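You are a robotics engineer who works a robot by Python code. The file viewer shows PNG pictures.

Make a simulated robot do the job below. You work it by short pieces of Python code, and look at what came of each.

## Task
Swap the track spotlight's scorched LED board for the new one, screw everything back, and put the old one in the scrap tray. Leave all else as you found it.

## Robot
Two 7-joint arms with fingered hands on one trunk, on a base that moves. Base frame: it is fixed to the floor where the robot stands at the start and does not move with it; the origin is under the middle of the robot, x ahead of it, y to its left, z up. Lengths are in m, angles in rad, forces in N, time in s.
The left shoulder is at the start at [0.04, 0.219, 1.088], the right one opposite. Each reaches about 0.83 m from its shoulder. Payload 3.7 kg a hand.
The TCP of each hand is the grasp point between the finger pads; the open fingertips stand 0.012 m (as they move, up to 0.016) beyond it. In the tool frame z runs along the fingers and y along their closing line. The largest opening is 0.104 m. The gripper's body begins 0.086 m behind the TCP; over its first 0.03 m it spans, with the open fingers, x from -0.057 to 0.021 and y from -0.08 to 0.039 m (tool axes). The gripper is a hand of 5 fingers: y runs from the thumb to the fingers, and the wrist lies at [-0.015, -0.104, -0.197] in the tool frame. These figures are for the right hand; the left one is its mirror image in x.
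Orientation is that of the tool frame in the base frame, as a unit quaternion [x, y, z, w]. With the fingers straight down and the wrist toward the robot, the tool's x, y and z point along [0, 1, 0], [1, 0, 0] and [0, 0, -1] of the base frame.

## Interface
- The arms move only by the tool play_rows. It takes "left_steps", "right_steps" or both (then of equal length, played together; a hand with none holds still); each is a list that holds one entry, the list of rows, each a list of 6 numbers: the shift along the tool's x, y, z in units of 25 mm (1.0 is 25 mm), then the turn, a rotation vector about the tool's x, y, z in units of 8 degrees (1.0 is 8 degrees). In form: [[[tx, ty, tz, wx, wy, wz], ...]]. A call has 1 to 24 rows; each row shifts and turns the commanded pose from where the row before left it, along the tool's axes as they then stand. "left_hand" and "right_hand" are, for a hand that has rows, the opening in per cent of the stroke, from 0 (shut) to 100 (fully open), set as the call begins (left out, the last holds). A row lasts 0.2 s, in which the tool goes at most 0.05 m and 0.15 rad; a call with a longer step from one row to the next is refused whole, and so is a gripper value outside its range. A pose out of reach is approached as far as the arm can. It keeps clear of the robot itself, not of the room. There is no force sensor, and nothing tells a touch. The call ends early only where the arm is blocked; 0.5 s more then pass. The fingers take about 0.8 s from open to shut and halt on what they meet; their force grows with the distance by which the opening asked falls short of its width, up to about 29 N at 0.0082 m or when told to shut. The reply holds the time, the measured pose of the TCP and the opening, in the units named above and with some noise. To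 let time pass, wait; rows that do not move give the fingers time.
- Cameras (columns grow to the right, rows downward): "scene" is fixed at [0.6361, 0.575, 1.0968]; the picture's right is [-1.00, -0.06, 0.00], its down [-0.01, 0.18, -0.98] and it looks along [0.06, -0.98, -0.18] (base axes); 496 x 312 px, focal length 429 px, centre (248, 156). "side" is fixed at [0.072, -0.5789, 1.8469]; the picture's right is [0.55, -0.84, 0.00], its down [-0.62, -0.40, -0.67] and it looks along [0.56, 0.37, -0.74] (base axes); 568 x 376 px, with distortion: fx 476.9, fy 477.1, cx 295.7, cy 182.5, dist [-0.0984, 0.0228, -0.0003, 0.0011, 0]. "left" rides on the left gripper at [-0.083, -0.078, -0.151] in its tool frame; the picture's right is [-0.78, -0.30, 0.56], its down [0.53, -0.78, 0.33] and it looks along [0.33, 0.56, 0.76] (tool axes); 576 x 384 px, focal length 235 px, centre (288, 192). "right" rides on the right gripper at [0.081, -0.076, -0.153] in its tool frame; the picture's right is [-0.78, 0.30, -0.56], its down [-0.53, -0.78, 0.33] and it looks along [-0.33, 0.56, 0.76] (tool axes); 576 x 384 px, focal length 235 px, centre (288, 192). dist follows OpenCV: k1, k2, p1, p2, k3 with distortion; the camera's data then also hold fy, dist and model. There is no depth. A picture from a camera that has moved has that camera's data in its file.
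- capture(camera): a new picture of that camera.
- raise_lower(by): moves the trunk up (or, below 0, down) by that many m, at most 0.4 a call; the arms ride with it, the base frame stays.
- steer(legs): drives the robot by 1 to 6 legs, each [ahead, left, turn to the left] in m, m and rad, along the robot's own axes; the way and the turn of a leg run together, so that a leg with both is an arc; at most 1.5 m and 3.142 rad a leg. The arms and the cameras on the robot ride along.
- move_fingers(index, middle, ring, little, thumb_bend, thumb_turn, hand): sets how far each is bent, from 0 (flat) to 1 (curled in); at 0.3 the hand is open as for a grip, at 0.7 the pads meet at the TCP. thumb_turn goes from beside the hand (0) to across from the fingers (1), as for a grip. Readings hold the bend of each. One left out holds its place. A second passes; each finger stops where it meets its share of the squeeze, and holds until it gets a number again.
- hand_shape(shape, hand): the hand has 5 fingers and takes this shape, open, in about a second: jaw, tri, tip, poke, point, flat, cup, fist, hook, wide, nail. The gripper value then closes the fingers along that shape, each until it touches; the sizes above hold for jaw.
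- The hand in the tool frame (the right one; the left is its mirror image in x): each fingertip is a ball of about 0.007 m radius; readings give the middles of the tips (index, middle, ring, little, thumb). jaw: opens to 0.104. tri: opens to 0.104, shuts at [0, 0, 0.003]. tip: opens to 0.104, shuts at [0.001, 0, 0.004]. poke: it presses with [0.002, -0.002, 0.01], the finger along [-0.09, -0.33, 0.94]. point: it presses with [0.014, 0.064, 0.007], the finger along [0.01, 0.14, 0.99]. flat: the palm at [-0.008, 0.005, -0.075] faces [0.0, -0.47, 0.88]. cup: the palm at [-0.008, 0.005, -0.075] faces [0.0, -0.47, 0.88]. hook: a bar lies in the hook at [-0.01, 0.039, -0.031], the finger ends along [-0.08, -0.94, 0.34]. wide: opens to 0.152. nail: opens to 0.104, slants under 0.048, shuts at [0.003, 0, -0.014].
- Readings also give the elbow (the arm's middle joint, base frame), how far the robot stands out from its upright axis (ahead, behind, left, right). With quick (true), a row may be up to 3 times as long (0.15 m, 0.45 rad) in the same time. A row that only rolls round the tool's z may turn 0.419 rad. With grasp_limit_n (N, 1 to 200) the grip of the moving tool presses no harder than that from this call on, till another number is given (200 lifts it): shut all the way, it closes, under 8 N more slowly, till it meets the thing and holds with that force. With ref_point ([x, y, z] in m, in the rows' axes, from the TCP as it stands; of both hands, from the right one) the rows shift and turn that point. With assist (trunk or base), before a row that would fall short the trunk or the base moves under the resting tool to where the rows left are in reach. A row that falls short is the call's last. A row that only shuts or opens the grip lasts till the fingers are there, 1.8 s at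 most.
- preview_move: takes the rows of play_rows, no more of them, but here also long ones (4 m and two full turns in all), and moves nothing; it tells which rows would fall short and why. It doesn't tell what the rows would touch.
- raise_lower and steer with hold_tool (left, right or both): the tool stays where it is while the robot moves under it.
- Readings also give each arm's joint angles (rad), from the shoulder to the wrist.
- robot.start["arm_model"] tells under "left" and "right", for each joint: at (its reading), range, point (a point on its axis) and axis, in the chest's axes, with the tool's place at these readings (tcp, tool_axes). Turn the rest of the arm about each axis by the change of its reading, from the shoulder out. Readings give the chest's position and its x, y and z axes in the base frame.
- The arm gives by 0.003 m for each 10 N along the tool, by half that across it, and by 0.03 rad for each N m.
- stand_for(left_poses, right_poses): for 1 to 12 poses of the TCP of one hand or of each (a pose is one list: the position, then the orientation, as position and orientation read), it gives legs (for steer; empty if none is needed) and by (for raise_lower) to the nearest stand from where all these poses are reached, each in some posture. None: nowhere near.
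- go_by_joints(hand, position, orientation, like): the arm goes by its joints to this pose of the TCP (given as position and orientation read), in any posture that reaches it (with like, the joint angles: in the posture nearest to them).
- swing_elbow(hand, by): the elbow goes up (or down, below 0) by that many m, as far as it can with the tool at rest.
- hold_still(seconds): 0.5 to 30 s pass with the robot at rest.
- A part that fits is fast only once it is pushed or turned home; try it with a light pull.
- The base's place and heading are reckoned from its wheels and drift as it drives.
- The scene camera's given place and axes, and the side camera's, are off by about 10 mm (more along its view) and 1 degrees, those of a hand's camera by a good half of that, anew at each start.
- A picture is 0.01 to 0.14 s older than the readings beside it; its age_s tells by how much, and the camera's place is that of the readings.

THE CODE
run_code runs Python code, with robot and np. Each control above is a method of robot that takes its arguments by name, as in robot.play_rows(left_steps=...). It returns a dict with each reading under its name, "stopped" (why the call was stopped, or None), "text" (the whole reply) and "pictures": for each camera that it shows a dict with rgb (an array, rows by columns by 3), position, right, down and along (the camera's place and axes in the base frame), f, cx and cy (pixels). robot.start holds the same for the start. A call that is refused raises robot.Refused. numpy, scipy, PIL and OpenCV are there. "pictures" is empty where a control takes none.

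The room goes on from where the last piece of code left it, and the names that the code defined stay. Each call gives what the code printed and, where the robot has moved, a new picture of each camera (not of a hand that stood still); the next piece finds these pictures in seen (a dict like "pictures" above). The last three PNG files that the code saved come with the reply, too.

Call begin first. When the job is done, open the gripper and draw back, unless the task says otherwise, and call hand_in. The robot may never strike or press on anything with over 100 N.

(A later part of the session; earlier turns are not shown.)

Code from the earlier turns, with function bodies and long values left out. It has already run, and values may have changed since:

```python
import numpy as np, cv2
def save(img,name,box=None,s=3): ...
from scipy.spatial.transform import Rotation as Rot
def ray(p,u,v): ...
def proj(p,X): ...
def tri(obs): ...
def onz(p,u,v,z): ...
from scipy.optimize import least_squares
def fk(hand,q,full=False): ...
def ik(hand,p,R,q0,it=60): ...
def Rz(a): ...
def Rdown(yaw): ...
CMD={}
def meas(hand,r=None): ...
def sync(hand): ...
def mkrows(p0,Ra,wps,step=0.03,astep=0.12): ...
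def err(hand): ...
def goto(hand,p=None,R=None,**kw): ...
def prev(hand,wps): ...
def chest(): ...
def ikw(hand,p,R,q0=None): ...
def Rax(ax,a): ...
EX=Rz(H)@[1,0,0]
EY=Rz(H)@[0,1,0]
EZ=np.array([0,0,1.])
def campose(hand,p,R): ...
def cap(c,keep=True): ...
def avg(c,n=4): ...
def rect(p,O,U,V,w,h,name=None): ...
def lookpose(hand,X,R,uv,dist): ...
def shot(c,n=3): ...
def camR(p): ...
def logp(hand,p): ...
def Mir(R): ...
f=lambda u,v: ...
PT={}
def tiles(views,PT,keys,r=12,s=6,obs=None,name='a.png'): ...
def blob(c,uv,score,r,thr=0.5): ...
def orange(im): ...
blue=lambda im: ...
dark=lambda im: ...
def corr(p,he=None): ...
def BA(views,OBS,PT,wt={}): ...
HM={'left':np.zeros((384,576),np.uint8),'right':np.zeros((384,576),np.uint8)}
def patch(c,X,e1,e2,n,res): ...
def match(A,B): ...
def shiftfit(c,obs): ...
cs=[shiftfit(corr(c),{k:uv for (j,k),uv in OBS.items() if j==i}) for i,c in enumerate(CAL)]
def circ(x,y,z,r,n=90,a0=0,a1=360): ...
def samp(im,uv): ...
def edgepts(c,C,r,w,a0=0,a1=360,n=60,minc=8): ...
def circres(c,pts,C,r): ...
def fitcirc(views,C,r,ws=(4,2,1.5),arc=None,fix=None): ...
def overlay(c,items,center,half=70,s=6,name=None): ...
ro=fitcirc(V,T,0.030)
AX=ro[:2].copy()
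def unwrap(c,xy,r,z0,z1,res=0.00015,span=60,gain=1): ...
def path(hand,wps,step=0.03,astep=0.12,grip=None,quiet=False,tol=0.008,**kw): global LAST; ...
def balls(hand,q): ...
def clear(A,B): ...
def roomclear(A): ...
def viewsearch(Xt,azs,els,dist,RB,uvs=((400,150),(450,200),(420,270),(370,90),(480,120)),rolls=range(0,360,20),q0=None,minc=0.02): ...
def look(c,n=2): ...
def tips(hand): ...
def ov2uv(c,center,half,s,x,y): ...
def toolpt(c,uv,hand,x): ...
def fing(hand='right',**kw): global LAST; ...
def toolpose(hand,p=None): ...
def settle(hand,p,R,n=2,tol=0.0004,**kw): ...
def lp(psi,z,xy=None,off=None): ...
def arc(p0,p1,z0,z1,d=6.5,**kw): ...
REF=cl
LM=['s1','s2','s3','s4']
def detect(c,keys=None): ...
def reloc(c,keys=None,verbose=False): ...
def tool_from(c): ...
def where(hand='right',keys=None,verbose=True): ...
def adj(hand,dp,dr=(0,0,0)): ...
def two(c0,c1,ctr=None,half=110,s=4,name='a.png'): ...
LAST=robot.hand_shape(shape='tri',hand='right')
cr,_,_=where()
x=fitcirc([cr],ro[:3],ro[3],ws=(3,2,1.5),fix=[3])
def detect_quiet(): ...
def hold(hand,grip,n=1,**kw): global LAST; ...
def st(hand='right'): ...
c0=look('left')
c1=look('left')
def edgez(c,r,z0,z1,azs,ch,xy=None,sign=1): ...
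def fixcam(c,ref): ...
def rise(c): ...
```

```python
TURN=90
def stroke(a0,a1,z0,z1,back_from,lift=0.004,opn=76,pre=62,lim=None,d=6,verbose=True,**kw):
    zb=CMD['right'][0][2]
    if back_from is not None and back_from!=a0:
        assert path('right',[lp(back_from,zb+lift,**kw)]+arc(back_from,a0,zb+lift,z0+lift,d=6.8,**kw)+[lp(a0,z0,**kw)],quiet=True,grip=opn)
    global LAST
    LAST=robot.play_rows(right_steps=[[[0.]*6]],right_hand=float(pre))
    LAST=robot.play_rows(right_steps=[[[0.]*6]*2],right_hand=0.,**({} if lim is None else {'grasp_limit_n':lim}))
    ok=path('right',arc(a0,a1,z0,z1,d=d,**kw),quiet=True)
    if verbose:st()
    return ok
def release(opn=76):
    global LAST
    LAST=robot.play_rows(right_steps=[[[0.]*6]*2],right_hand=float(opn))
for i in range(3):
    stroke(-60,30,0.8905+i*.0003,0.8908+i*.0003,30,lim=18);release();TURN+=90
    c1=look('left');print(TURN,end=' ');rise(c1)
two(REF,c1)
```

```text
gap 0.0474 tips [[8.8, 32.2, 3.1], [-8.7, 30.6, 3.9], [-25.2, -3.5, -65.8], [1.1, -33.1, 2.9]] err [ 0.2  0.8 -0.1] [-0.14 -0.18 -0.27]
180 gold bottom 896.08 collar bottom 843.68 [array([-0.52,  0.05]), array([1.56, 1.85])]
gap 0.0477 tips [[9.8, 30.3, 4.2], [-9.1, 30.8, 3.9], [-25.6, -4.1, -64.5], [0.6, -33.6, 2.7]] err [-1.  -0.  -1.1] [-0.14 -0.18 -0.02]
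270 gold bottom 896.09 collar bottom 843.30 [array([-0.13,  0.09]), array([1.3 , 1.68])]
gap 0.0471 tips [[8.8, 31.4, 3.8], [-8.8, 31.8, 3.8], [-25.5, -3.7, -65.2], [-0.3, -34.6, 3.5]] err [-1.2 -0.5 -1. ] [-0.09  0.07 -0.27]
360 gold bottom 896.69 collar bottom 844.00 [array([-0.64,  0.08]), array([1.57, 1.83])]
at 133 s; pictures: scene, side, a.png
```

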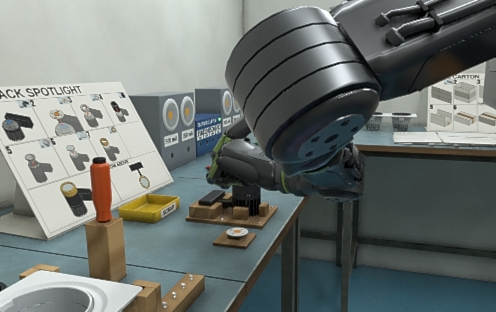

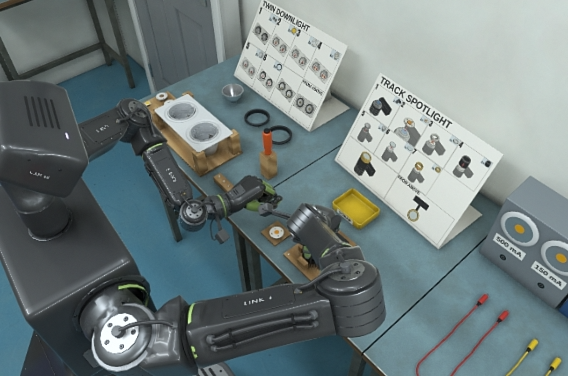

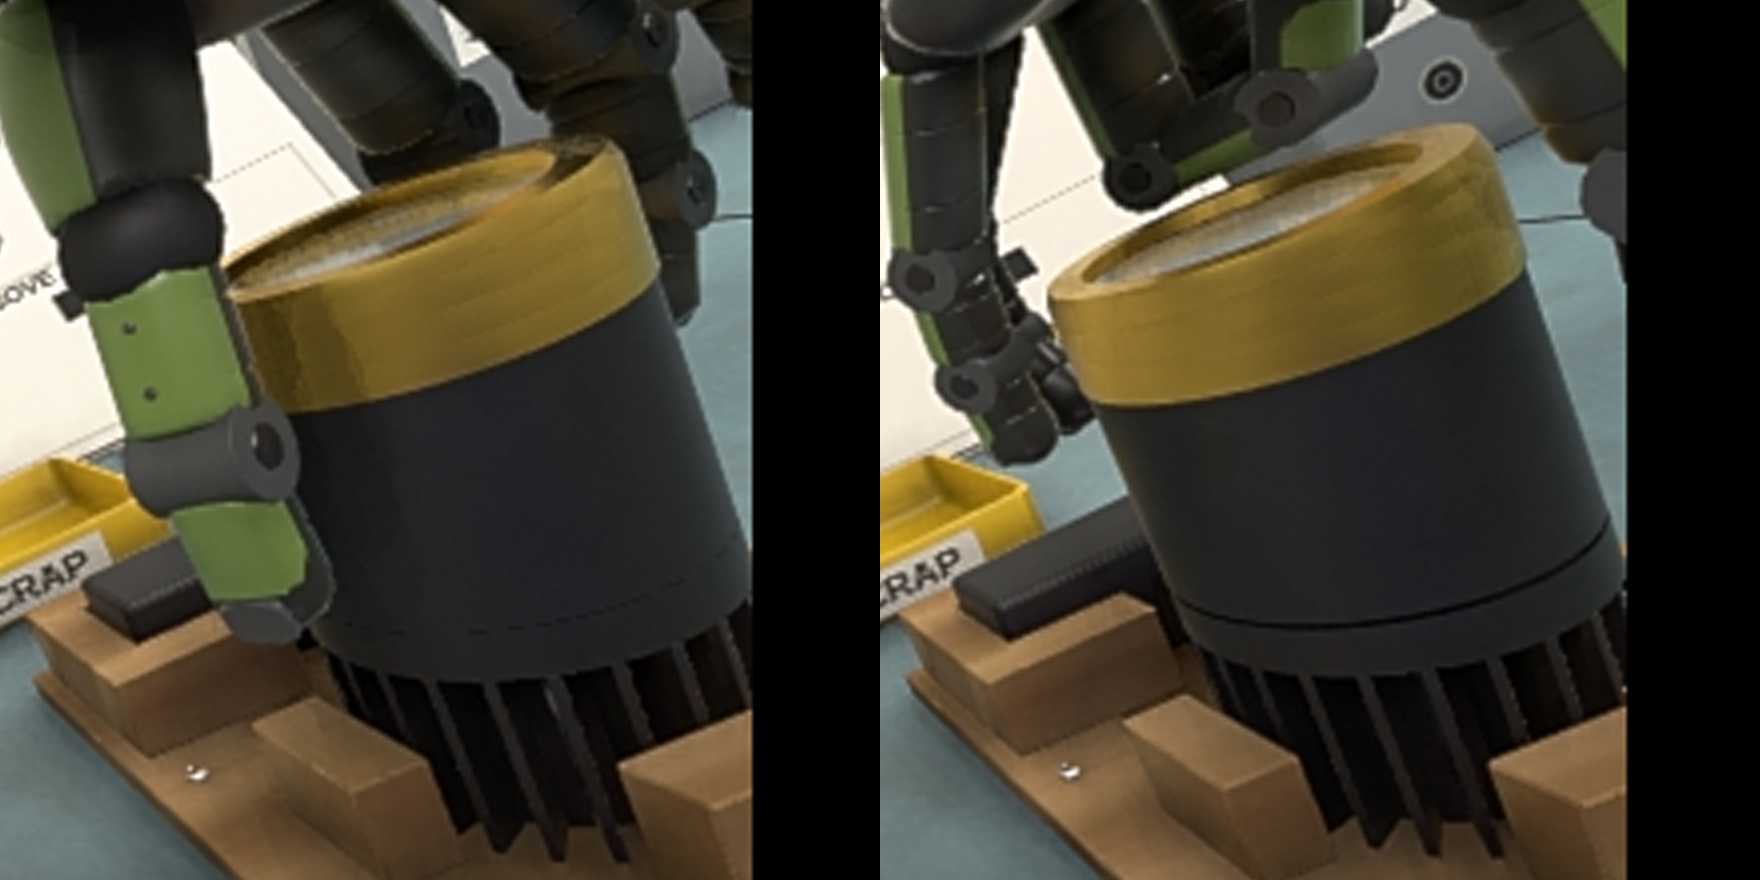

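```python
def seam(c,azs=np.arange(-5,35,1.),r=0.028,z0=0.847,z1=0.862):
    q=dict(REF);q['rgb']=c['rgb'];az0=np.degrees(np.arctan2(*(q['position'][:2]-AX)[::-1]));z=np.arange(z0,z1,0.00005);im=c['rgb'].astype(np.float32).mean(2);W=[]
    for a in azs:
        t=np.radians(az0+a);v=samp(im,proj(q,np.c_[np.full(len(z),AX[0]+r*np.cos(t)),np.full(len(z),AX[1]+r*np.sin(t)),z])[None])[0]
        bg=np.linspace(v[:30].mean(),v[-30:].mean(),len(v));W.append(((bg-v)/bg).sum()*0.05)
    return round(float(np.mean(W)),2)
print(seam(REF),seam(c1))
for i in range(4):
    z=0.892+i*.00025
    stroke(-60,30,z,z+.00025,30,lim=15,d=6.8);release();TURN+=90
    c1=look('left');print(TURN,'seam',seam(c1),end=' ');rise(c1)
two(REF,c1)
```

```text
-0.04 0.5
gap 0.0491 tips [[8.5, 30.7, 4.5], [-8.5, 32.3, 4.2], [-25.0, -3.8, -66.2], [-0.3, -33.4, 3.4]] err [ 1.1  0.1 -2.9] [ 0.09 -0.07 -0.27]
450 seam 0.71 gold bottom 896.81 collar bottom 843.69 [array([-0.05,  0.01]), array([1.34, 1.81])]
gap 0.0491 tips [[9.4, 31.0, 4.0], [-8.2, 32.3, 4.0], [-25.2, -4.7, -66.8], [0.0, -34.8, 3.5]] err [ 0.9 -0.6 -2.8] [ 0.   -0.   -0.18]
540 seam 0.95 gold bottom 897.25 collar bottom 844.21 [array([-0.6 ,  0.07]), array([1.47, 1.79])]
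gap 0.0495 tips [[8.8, 30.6, 4.0], [-8.2, 32.3, 3.9], [-24.6, -4.4, -65.2], [-0.3, -34.0, 3.5]] err [ 0.4  0.8 -3.9] [ 0.02 -0.16 -0.34]
630 seam 1.06 gold bottom 897.23 collar bottom 843.62 [array([-0.19,  0.1 ]), array([1.42, 1.8 ])]
gap 0.0486 tips [[9.2, 31.9, 4.2], [-8.4, 33.4, 3.7], [-24.7, -5.5, -64.7], [0.2, -32.3, 3.1]] err [-0.8  0.7 -3.2] [-0.14 -0.18 -0.18]
720 seam 1.28 gold bottom 897.98 collar bottom 844.45 [array([-0.09,  0.  ]), array([1.57, 1.84])]
at 179 s; pictures: scene, side, a.png
```

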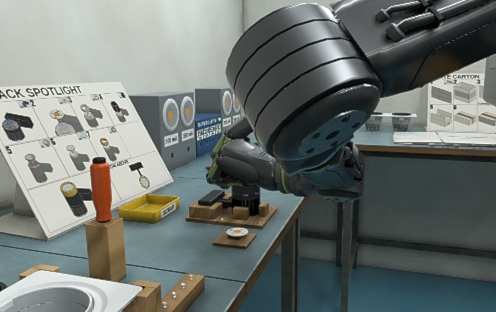

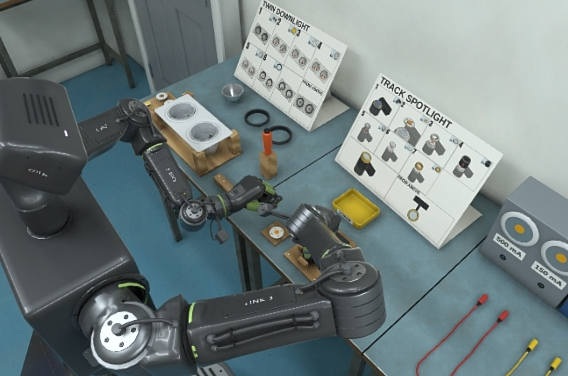

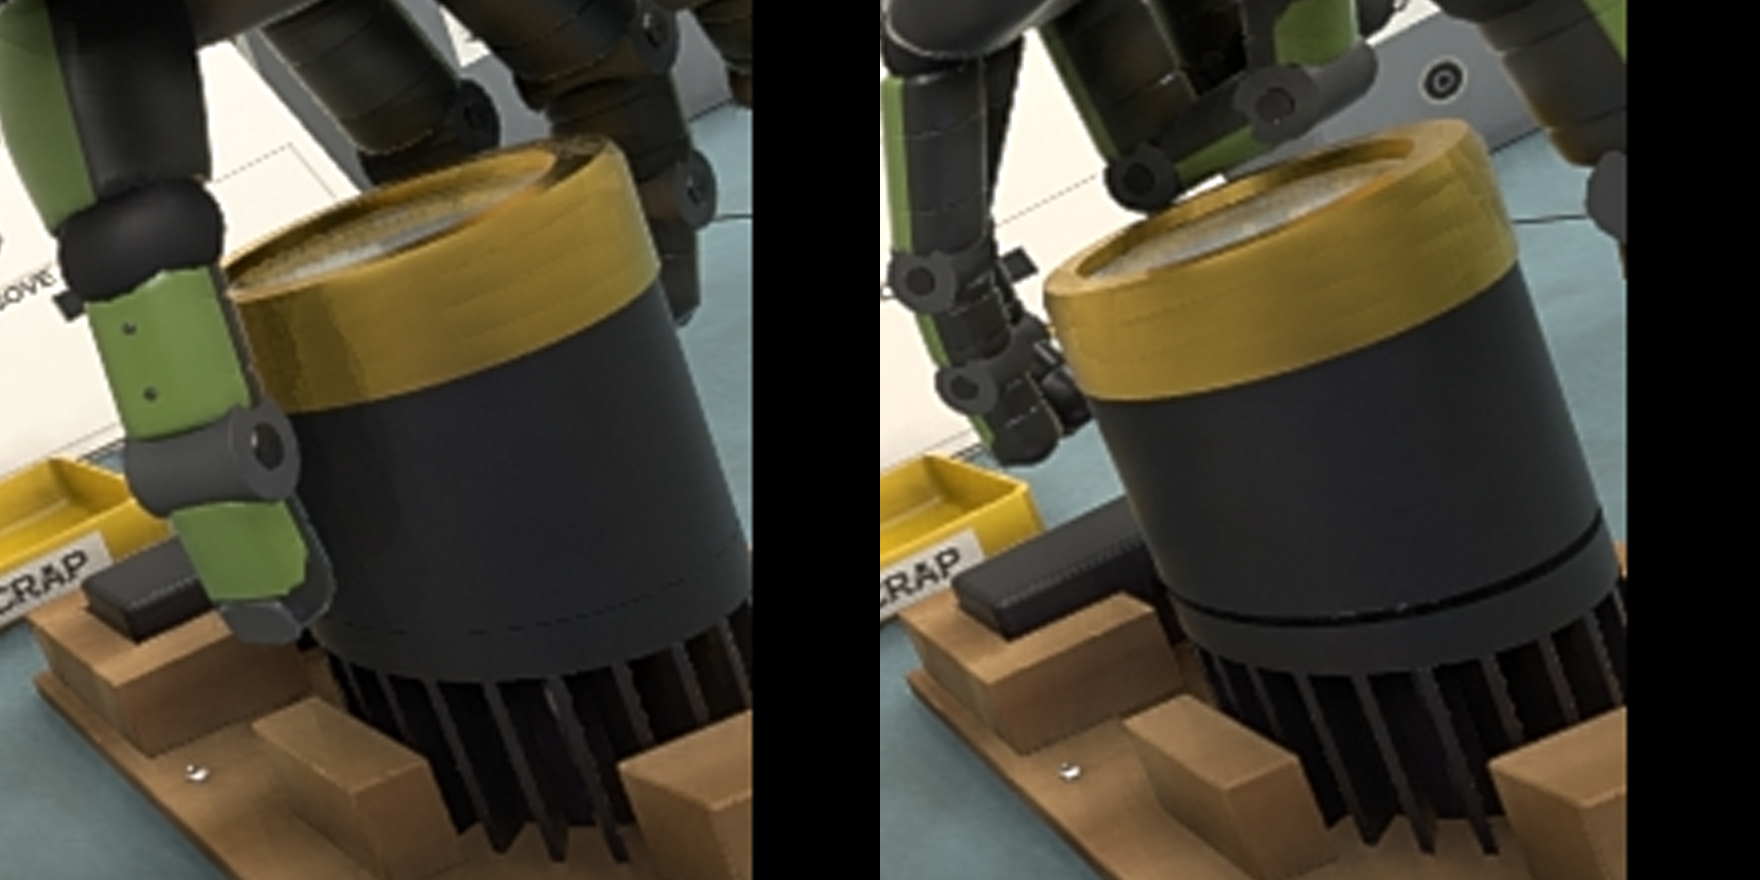

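```python
def detect(c,keys=None):
    o={};im=c['rgb'].astype(float)
    for k in keys or LM:
        u=proj(c,PT[k])
        if not(12<u[0]<564 and 12<u[1]<372) or (PT[k]-c['position'])@c['along']<0.05:continue
        with np.errstate(all='ignore'): b=blob(c,u,orange if k=='led' else blue,18 if k=='led' else 5)
        if b is None or not np.isfinite(b).all() or np.linalg.norm(b-u)>4:continue
        if k!='led':
            x,y=int(b[0]),int(b[1]);w=im[y-6:y+7,x-6:x+7];ring=np.r_[w[0],w[-1],w[:,0],w[:,-1]]
            if np.mean(ring[:,0]>ring[:,2]*1.3)<0.75 or w[4:9,4:9,2].max()<np.median(ring[:,2])+25:continue
        o[k]=b
    return o
def fix(hand='right',gain=0.85,verbose=True,target=None,move=True):
    tgt=target or CMD[hand]
    c=reloc(look(hand),verbose=False);p,R=tool_from(c);pm,Rm=meas(hand)
    w=0.8 if c['n']>=2 else 0.5
    dp=w*(p-CMD[hand][0])+(1-w)*(pm-CMD[hand][0]);dr=0.5*(Rot.from_matrix(R@CMD[hand][1].T).as_rotvec()+Rot.from_matrix(Rm@CMD[hand][1].T).as_rotvec())
    if verbose:print('fix',np.round(dp*1000,1),np.round(np.degrees(dr),2),c['n'],end=' | ')
    adj(hand,dp*1000*gain,np.degrees(dr)*0.6)
    if move: goto(hand,*tgt,quiet=True)
def stroke(a0,a1,z0,z1,back_from,lift=0.004,opn=76,pre=62,lim=None,d=6.8,verbose=True,**kw):
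    global LAST
    zb=CMD['right'][0][2]
    if back_from is not None and back_from!=a0:
        assert path('right',[lp(back_from,zb+lift,**kw)]+arc(back_from,a0,zb+lift,z0+lift,d=6.8,**kw),quiet=True,grip=opn)
    fix(move=False,verbose=verbose);goto('right',*lp(a0,z0,**kw),grip=pre,quiet=True)
    LAST=robot.play_rows(right_steps=[[[0.]*6]*2],right_hand=0.,**({} if lim is None else {'grasp_limit_n':lim}))
    ok=path('right',arc(a0,a1,z0,z1,d=d,**kw),quiet=True)
    if verbose:st()
    return ok
for i in range(3):
    z=0.8925+i*.00025
    stroke(-60,30,z,z+.00025,30,lim=15);release();TURN+=90
    c1=look('left');print(TURN,'seam',seam(c1),end=' ');rise(c1)
two(REF,c1)
```

```text
fix [ 0.4 -0.8 -4.1] [-0.4   0.24  0.14] 3 | gap 0.0487 tips [[9.0, 30.8, 4.6], [-7.7, 31.6, 4.0], [-25.7, -4.5, -64.8], [-0.2, -33.9, 2.8]] err [-0.4 -0.8 -0.5] [-0.04 -0.41 -0.18]
810 seam 1.24 gold bottom 898.08 collar bottom 844.29 [array([-0.2 , -0.05]), array([1.23, 1.62])]
fix [-0.4  0.5  1.4] [ 0.32 -0.26 -0.41] 3 | gap 0.0492 tips [[8.6, 31.6, 4.3], [-9.3, 32.5, 4.5], [-25.2, -4.8, -65.2], [1.0, -32.5, 2.7]] err [-0.1 -1.  -0.6] [ 0.07  0.09 -0.18]
900 seam 1.5 gold bottom 898.42 collar bottom 844.40 [array([-0.05,  0.1 ]), array([1.23, 1.69])]
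fix [-0.1 -0.6 -2.1] [-0.18  0.05 -0.12] 3 | gap 0.049 tips [[9.3, 32.4, 3.8], [-9.0, 32.1, 4.6], [-25.3, -4.2, -65.6], [-0.8, -33.3, 3.1]] err [ 0.8 -0.   0.5] [ 0.11 -0.23 -0.18]
990 seam 1.35 gold bottom 898.62 collar bottom 844.37 [array([-0.09,  0.09]), array([1.2 , 1.63])]
at 214 s; pictures: scene, right, side, a.png
```

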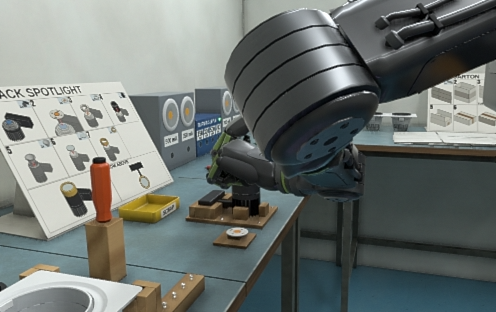

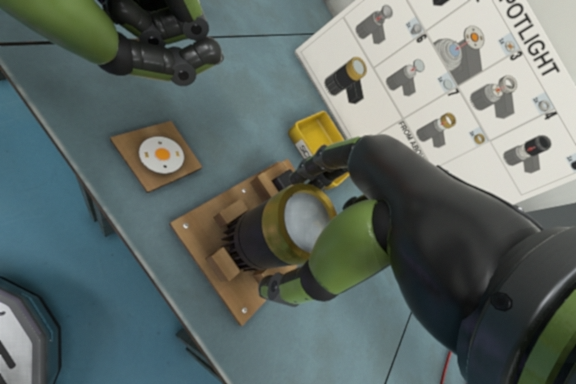

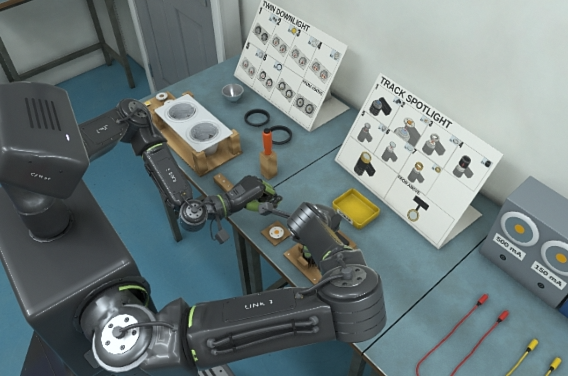

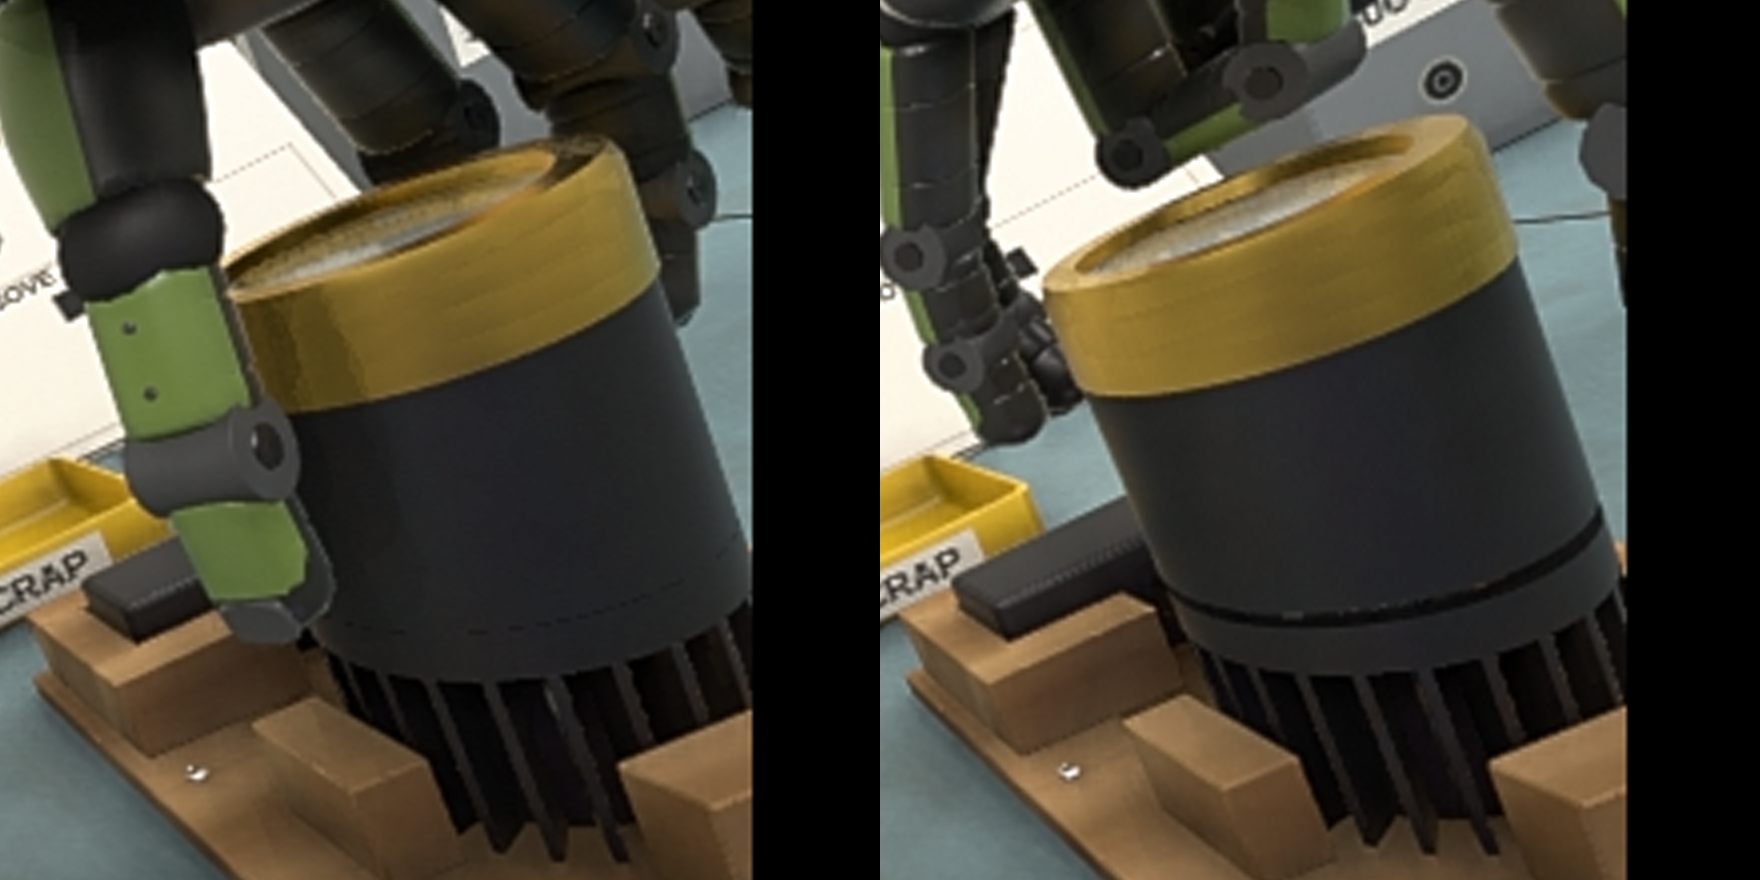

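```python
def gc(c):
    q=dict(REF);q['rgb']=c['rgb'];az=np.arange(-15,15,1.5)
    g=edgez(q,.029,.888,.912,az,lambda v:v[:,0]-v[:,2]);k=edgez(q,.028,.838,.850,az,lambda v:v.mean(1));return round(g,2),round(k,2),round(g-k-51.85,2)
for i in range(4):
    z=0.8932+i*.00025
    stroke(-60,30,z,z+.00025,30,lim=15);TURN+=90
    a=gc(look('left'));goto('right',*lp(30,z+.00275),quiet=True);c1=look('left');b=gc(c1);print(TURN,a,'pulled',b)
    if b[2]-a[2]>1.0: print('free');break
    goto('right',*lp(30,z+.00025),quiet=True);release()
two(REF,c1)
```

```text
fix [-0.1  1.4  1.2] [-0.18  0.07 -0.03] 3 | gap 0.0491 tips [[8.9, 31.0, 4.2], [-8.8, 30.7, 4.0], [-25.5, -4.6, -65.2], [-0.4, -34.0, 3.2]] err [ 1.3 -0.8  0. ] [ 0.03 -0.32 -0.02]
1080 (np.float64(898.93), np.float64(844.33), np.float64(2.74)) pulled (np.float64(899.04), np.float64(844.35), np.float64(2.84))
fix [-0.2 -0.5  0.1] [ 0.21 -0.06 -0.18] 3 | gap 0.0487 tips [[9.0, 30.0, 3.9], [-8.4, 31.1, 4.0], [-24.4, -4.8, -64.1], [0.2, -35.6, 3.6]] err [ 1.5  0.1 -0.6] [-0.07 -0.09  0.3 ]
1170 (np.float64(901.13), np.float64(843.94), np.float64(5.34)) pulled (np.float64(903.26), np.float64(844.01), np.float64(7.41))
free
at 237 s; pictures: scene, right, side, a.png
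```

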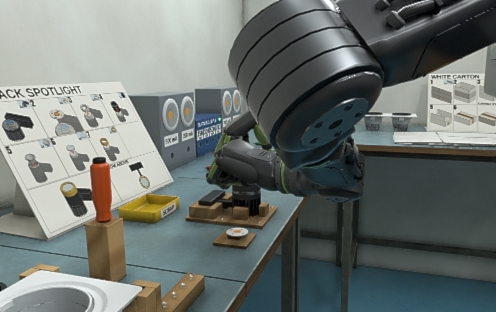

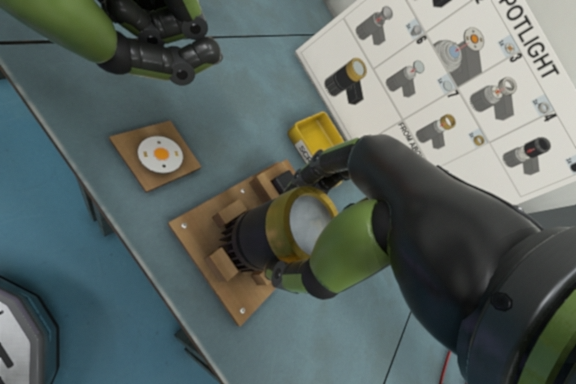

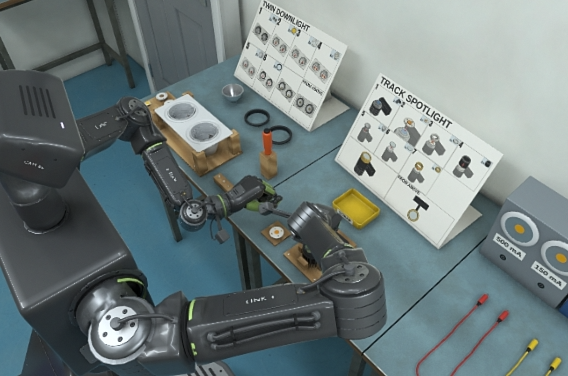

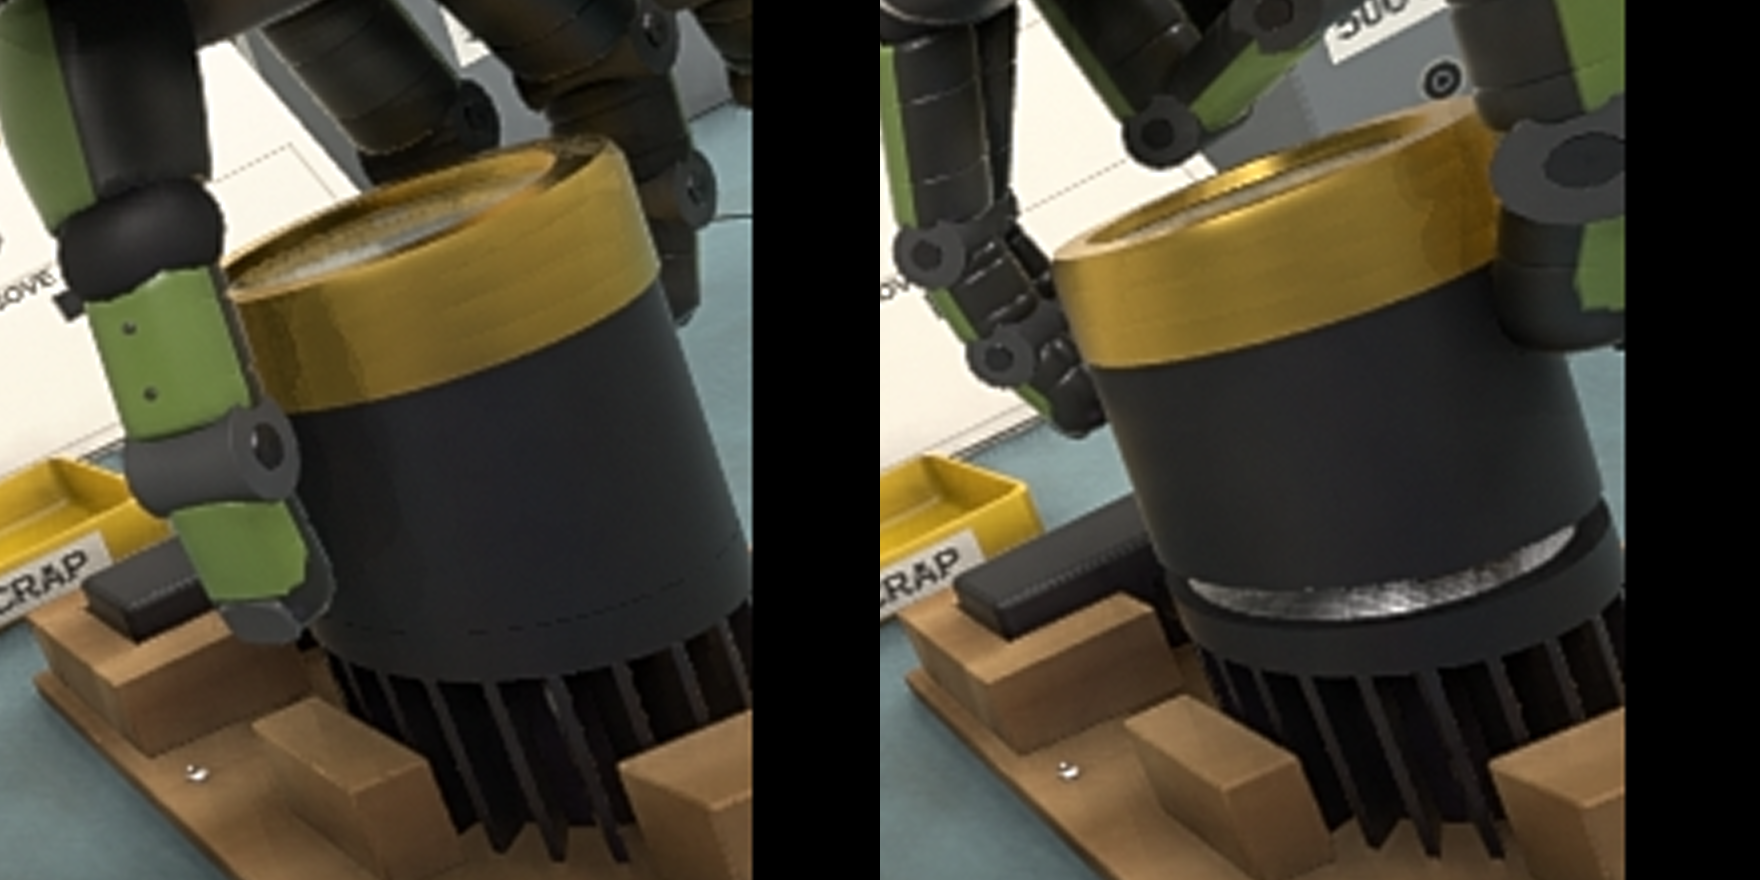

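```python
print(CMD['right'][0])
goto('right',*lp(30,0.905),step=0.003);st();c0=look('left')
goto('right',*lp(30,0.93),step=0.005);st();c1=look('left');two(c0,c1,np.r_[AX,0.885],120,3.7)
```

```text
[ 0.6758 -0.2459  0.8962]
right at [ 0.6759 -0.2471  0.9046] err mm [ 0.1 -1.2 -0.4] deg [-0.09  0.07  0.14] gap 0.0483
gap 0.0483 tips [[9.0, 30.0, 3.9], [-8.4, 31.1, 4.0], [-24.9, -4.7, -64.9], [0.2, -35.6, 3.6]] err [ 0.1 -1.2 -0.4] [-0.09  0.07  0.14]
right at [ 0.6773 -0.2475  0.9276] err mm [ 1.5 -1.6 -2.4] deg [-0.09  0.07  0.14] gap 0.0483
gap 0.0483 tips [[9.0, 30.0, 3.9], [-8.4, 31.1, 4.0], [-24.9, -4.7, -64.9], [0.2, -35.6, 3.6]] err [ 1.5 -1.6 -2.4] [-0.09  0.07  0.14]
at 240 s; pictures: scene, right, side, a.png
```

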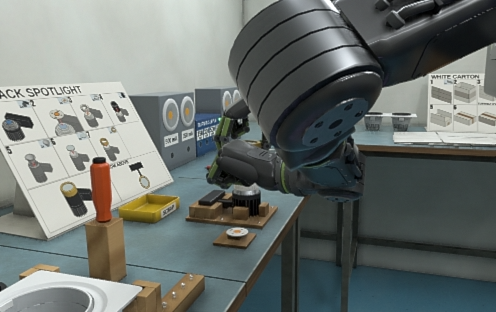

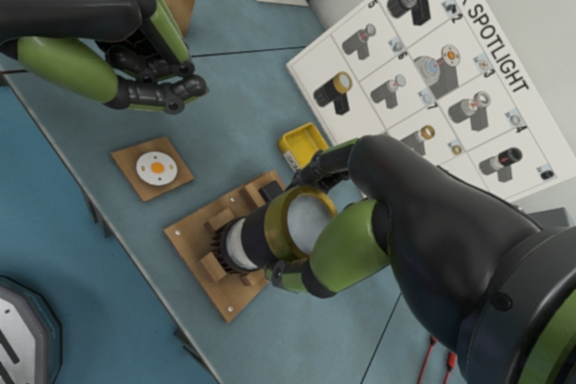

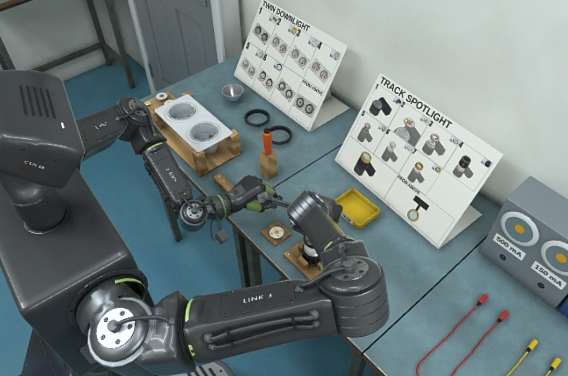

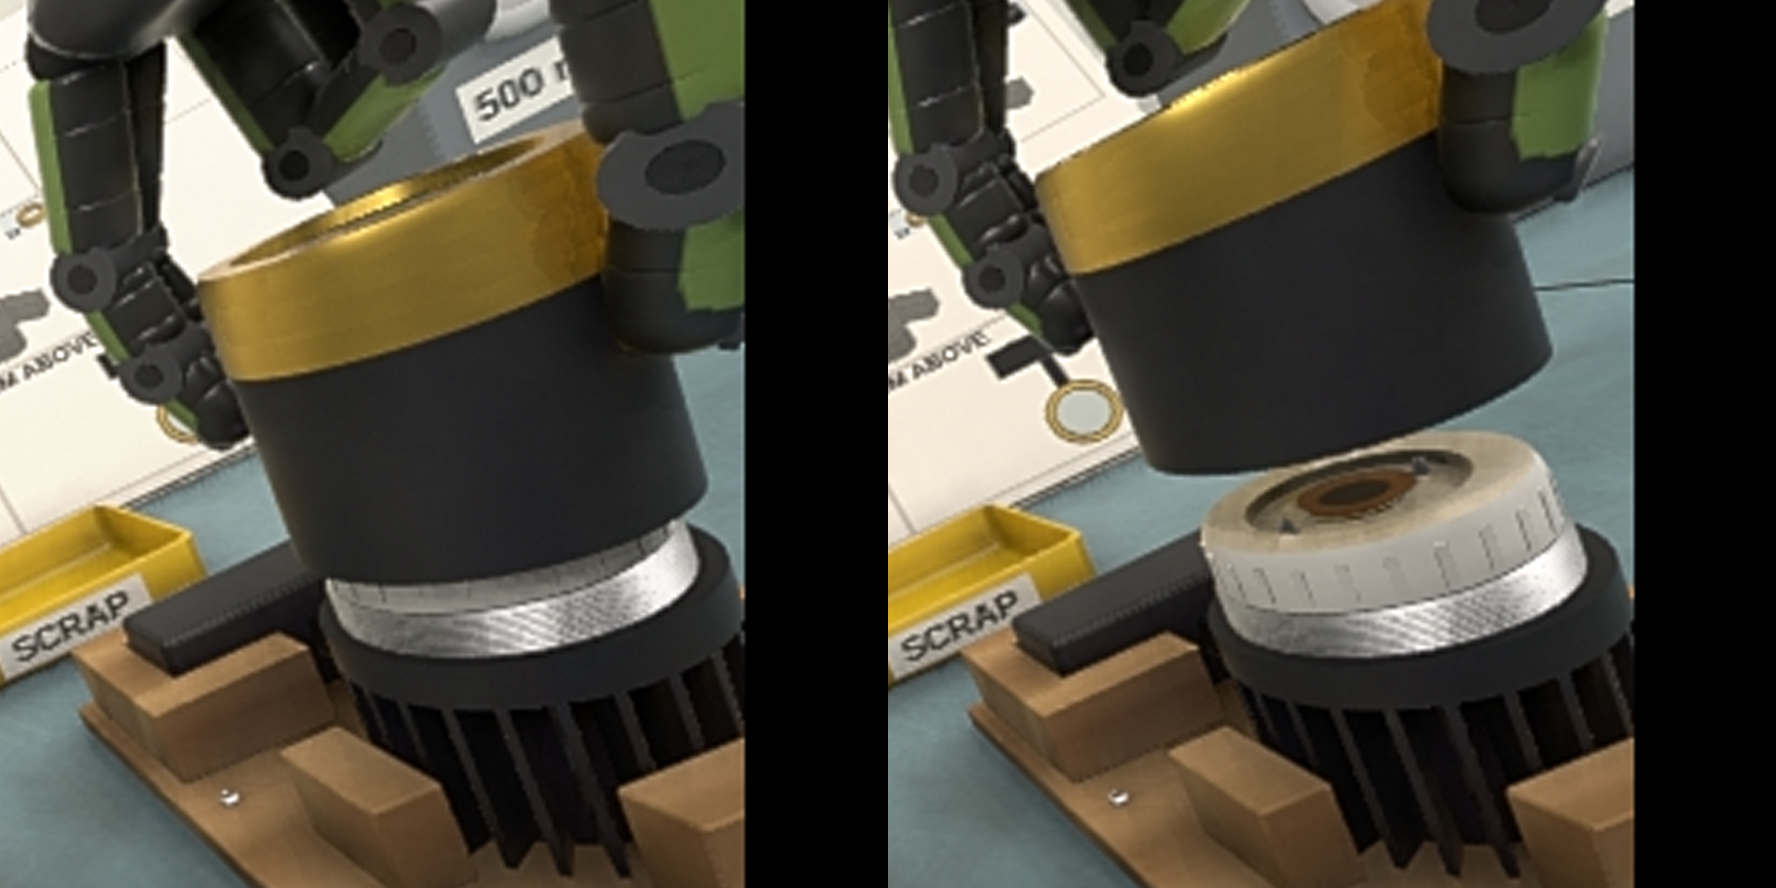

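```python
def hp(A): return cv2.GaussianBlur(A,(0,0),1.5)-cv2.GaussianBlur(A,(0,0),10)
for ctr in(AX-0.13*EY[:2]+0.02*EX[:2],AX+0.26*EY[:2],AX+0.12*EY[:2]+0.09*EX[:2]):
    sc=[]
    for z in np.arange(0.795,0.812,0.001):
        ps=[patch(c,np.r_[ctr,z],EX,EY,70,0.001) for c in cs[:11]];ps=[hp(p) for p in ps if p is not None and p.std()<12]
        ps=np.array([(p-p.mean()).ravel()/p.std() for p in ps]);C=ps@ps.T/ps.shape[1];sc.append((round(z,3),round((C.sum()-len(ps))/max(1,len(ps)*(len(ps)-1)),3)))
    print(ctr,len(ps),sorted(sc,key=lambda t:-t[1])[:3])
BP=AX-0.135*EY[:2]+0.02*EX[:2];print(BP)
overlay(cs[1],[circ(*BP,0.803,0.028)],np.r_[BP,0.803],100,4,'a.png');
print(ikw('right',*lp(0,0.842,BP)),ikw('right',*lp(-20,0.842,BP)))
```

```text
Traceback (most recent call last):
  File "code37", line 7, in <module>
    ps=np.array([(p-p.mean()).ravel()/p.std() for p in ps]);C=ps@ps.T/ps.shape[1];sc.append((round(z,3),round((C.sum()-len(ps))/max(1,len(ps)*(len(ps)-1)),3)))
                                                                      ~~~~~~~~^^^
IndexError: tuple index out of range
at 240 s; pictures: none, as the robot has not moved
```

```python
def linepts(c,A,B,w=6):
    im=c['rgb'].astype(np.float32).mean(2);out=[];pa,pb=proj(c,A),proj(c,B);t=(pb-pa)/np.linalg.norm(pb-pa);nn=np.array([t[1],-t[0]]);s=np.arange(-w,w+.01,.25)
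    for f_ in np.linspace(0,1,30):
        Xs=A+(B-A)*f_
        if (Xs-c['position'])@c['along']<.05:continue
        p=proj(c,Xs)
        if not(10<p[0]<566 and 10<p[1]<374) or HM[c['cam']][int(p[1]),int(p[0])]:continue
        v=samp(im,(p+s[:,None]*nn)[None])[0];m=np.median(v);d=np.clip(m-v-8,0,None)
        if d.max()>10 and abs(v[:6].mean()-v[-6:].mean())<8 and (d>0).sum()<20:out.append(p+nn*(d@s)/d.sum())
    return out
for A,B in((onz(cs[1],250+135/3,170/3,.803),onz(cs[1],250+700/3,2/3,.803)),(onz(cs[1],250+270/3,992/3,.803),onz(cs[1],250+570/3,1148/3,.803))):
    L=[(c,p) for c in cs for p in linepts(c,A,B)];t=(B-A)/np.linalg.norm(B-A);n=np.cross(EZ,t)
    def res(x):
        Q=np.array([onz(c,*p,x[0]) for c,p in L])-A;return (Q@n-x[1]-x[2]*(Q@t))*1000
    s=least_squares(res,[.803,0,0],x_scale=.001,loss='cauchy',f_scale=.5);print(A,B,len(L),s.x,np.median(abs(s.fun)))
BP=AX-0.135*EY[:2]+0.02*EX[:2];print(BP)
overlay(cs[1],[circ(*BP,0.803,0.028)],np.r_[BP,0.803],100,4,'a.png');
print(ikw('right',*lp(0,0.842,BP)),ikw('right',*lp(-20,0.842,BP)))
```

```text
[ 0.926 -0.577  0.803] [ 0.5825 -0.4861  0.803 ] 118 [ 0.8006  0.0045 -0.0043] 0.28713065862595444
[ 0.8032 -0.012   0.803 ] [0.6941 0.0158 0.803 ] 112 [ 0.8011 -0.0011 -0.0092] 0.24882068867605311
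[ 0.6538 -0.3805]
(array([ 1.5617,  0.7634, -2.1367,  1.7501, -2.4842,  0.8084, -1.6124]), True) (array([ 1.5223,  0.6834, -2.0784,  1.7406, -2.4533,  1.0929, -1.3191]), True)
at 240 s; pictures: a.png
```

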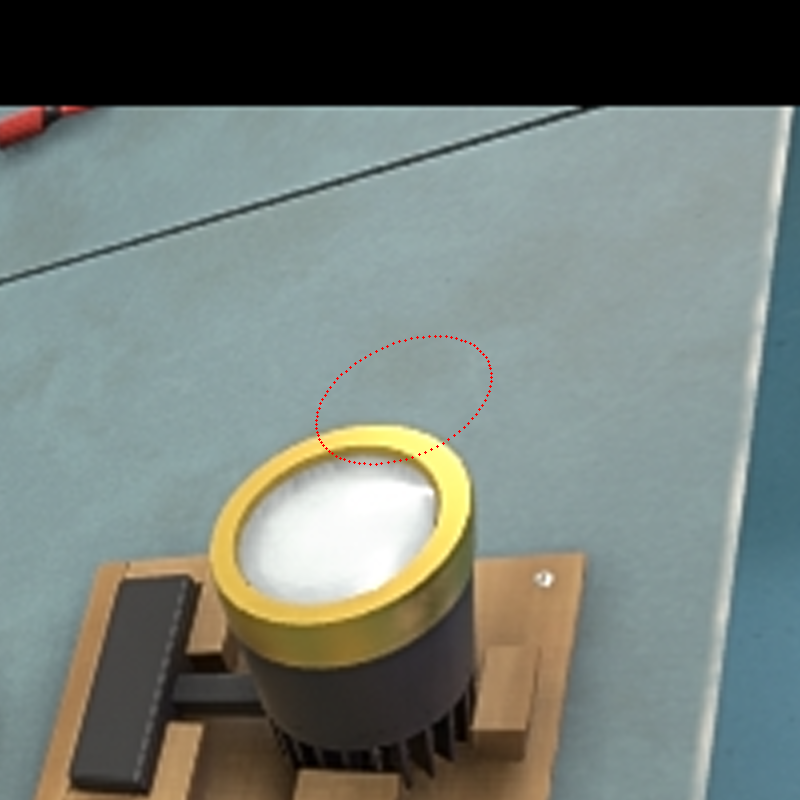

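```python
TZ=0.802
BP=AX-0.17*EY[:2]+0.09*EX[:2]
wps=[lp(30,0.945),lp(0,0.945,BP),lp(0,0.87,BP)];print(prev('right',wps))
path('right',wps,step=0.02,astep=0.08)
goto('right',*lp(0,0.846,BP),step=0.006);st()
cr=look('right');overlay(cr,[circ(*BP,TZ,0.028)],np.r_[BP,0.83],90,5,'a.png');
```

```text
every row is in reach
right fingertips at the last pose, as now bent (base frame): [[0.742, -0.436, 0.865], [0.738, -0.453, 0.865], [0.699, -0.458, 0.934], [0.695, -0.469, 0.94], [0.677, -0.425, 0.866]]
right at [ 0.7091 -0.4345  0.8687] err mm [-0.4  0.6 -1.3] deg [-0.23  0.12  0.14] gap 0.0486
right at [ 0.7098 -0.4356  0.8444] err mm [ 0.3 -0.5 -1.6] deg [0.19 0.13 0.23] gap 0.0486
gap 0.0486 tips [[8.2, 30.1, 4.2], [-7.0, 30.8, 3.6], [-24.9, -4.7, -64.9], [0.6, -35.7, 3.2]] err [ 0.3 -0.5 -1.6] [0.19 0.13 0.23]
at 245 s; pictures: scene, right, side, a.png
```

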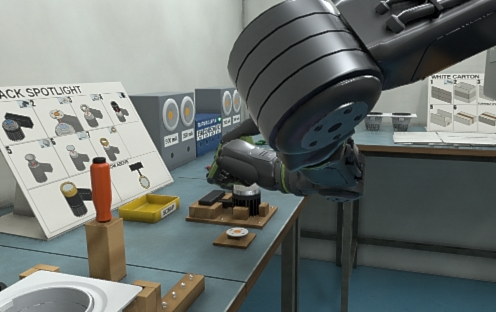

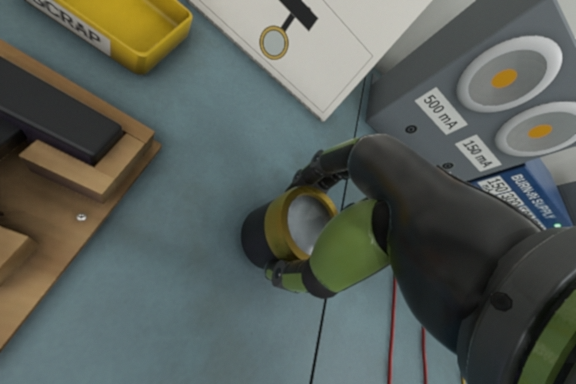

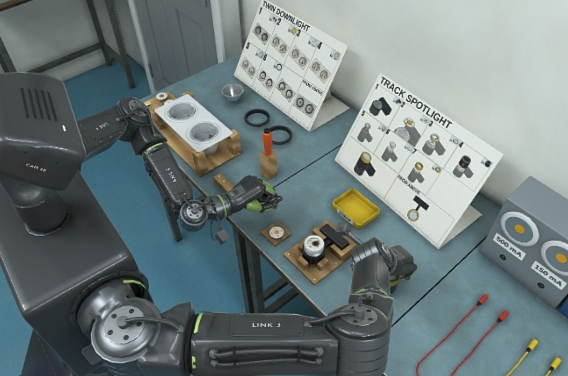

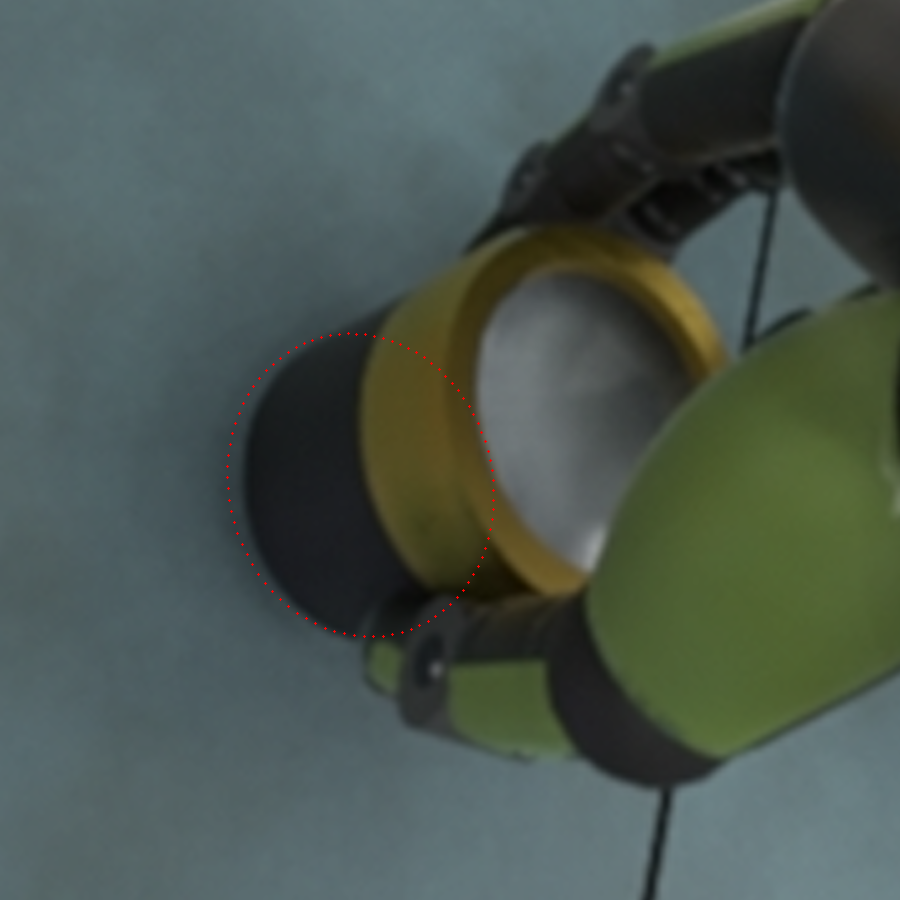

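```python
goto('right',*lp(0,0.8405,BP),step=0.002);st()
hold('right',58,2);hold('right',80,2)
goto('right',*lp(0,0.93,BP),step=0.015)
cb=reloc(look('right'));BAR=fitcirc([cb],np.r_[BP,TZ+0.0638],ro[3],ws=(5,3,1.5),fix=[3])
W=[]
for psi in(0,-50,30):
    goto('right',*lp(psi,0.925));W.append(reloc(look('right',3),verbose=True))
cl=reloc(look('left',4),verbose=True)
save(np.hstack([overlay(c,[],np.r_[AX,0.865],45,6.5) for c in W]),'a.png',s=1)
overlay(cl,[],np.r_[AX,0.86],75,8,'b.png');
```

```text
right at [ 0.7104 -0.4353  0.8397] err mm [ 0.9 -0.2 -0.8] deg [0.19 0.13 0.23] gap 0.0486
gap 0.0486 tips [[8.2, 30.1, 4.2], [-8.9, 31.7, 4.0], [-24.9, -4.7, -64.9], [1.1, -34.9, 3.4]] err [ 0.9 -0.2 -0.8] [0.19 0.13 0.23]
gap 0.0613 tips [[8.3, 36.5, 3.6], [-8.6, 37.3, 4.6], [-25.1, -6.4, -56.4], [-0.3, -38.5, 3.1]] err [ 2.1 -2.5 -1. ] [0.19 0.13 0.23] None
gap 0.0844 tips [[8.1, 47.9, 4.0], [-10.1, 48.4, 4.1], [-25.0, -6.9, -55.7], [-0.1, -50.2, 2.3]] err [ 2.1 -2.4 -1. ] [0.19 0.13 0.23] None
right at [ 0.7107 -0.436   0.9269] err mm [ 1.2 -0.9 -3.1] deg [ 0.16 -0.03  0.23] gap 0.0846
circle [ 0.7099 -0.4366  0.8615  0.0286] mad mm 0.06
right at [ 0.6779 -0.2461  0.922 ] err mm [ 2.1 -0.4 -3. ] deg [0.12 0.23 0.23] gap 0.0846
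reloc ['s1', 's3'] [ 0.87  0.39 -0.26  0.48 -0.53  0.57] res [ 0.08 -0.06 -0.13  0.02]
right at [ 0.6756 -0.2459  0.9238] err mm [-0.3 -0.4 -1.2] deg [-0.02  0.11  0.4 ] gap 0.0846
reloc ['s1', 's3'] [ 0.01  0.94  0.34  0.69  0.04 -0.21] res [ 0.02  0.13 -0.04 -0.11]
right at [ 0.6774 -0.2455  0.9237] err mm [ 1.6  0.4 -1.3] deg [-0.14 -0.18  0.3 ] gap 0.0846
reloc ['s1', 's2', 's3'] [-0.65 -0.37  0.87 -0.67  0.55  0.4 ] res [ 0.05 -0.01  0.1   0.19 -0.18 -0.16]
reloc ['s3'] [-0.18 -0.09 -0.15  0.01  0.22 -0.15] res [0.01 0.01]
at 257 s; pictures: scene, right, side, a.png, b.png
```

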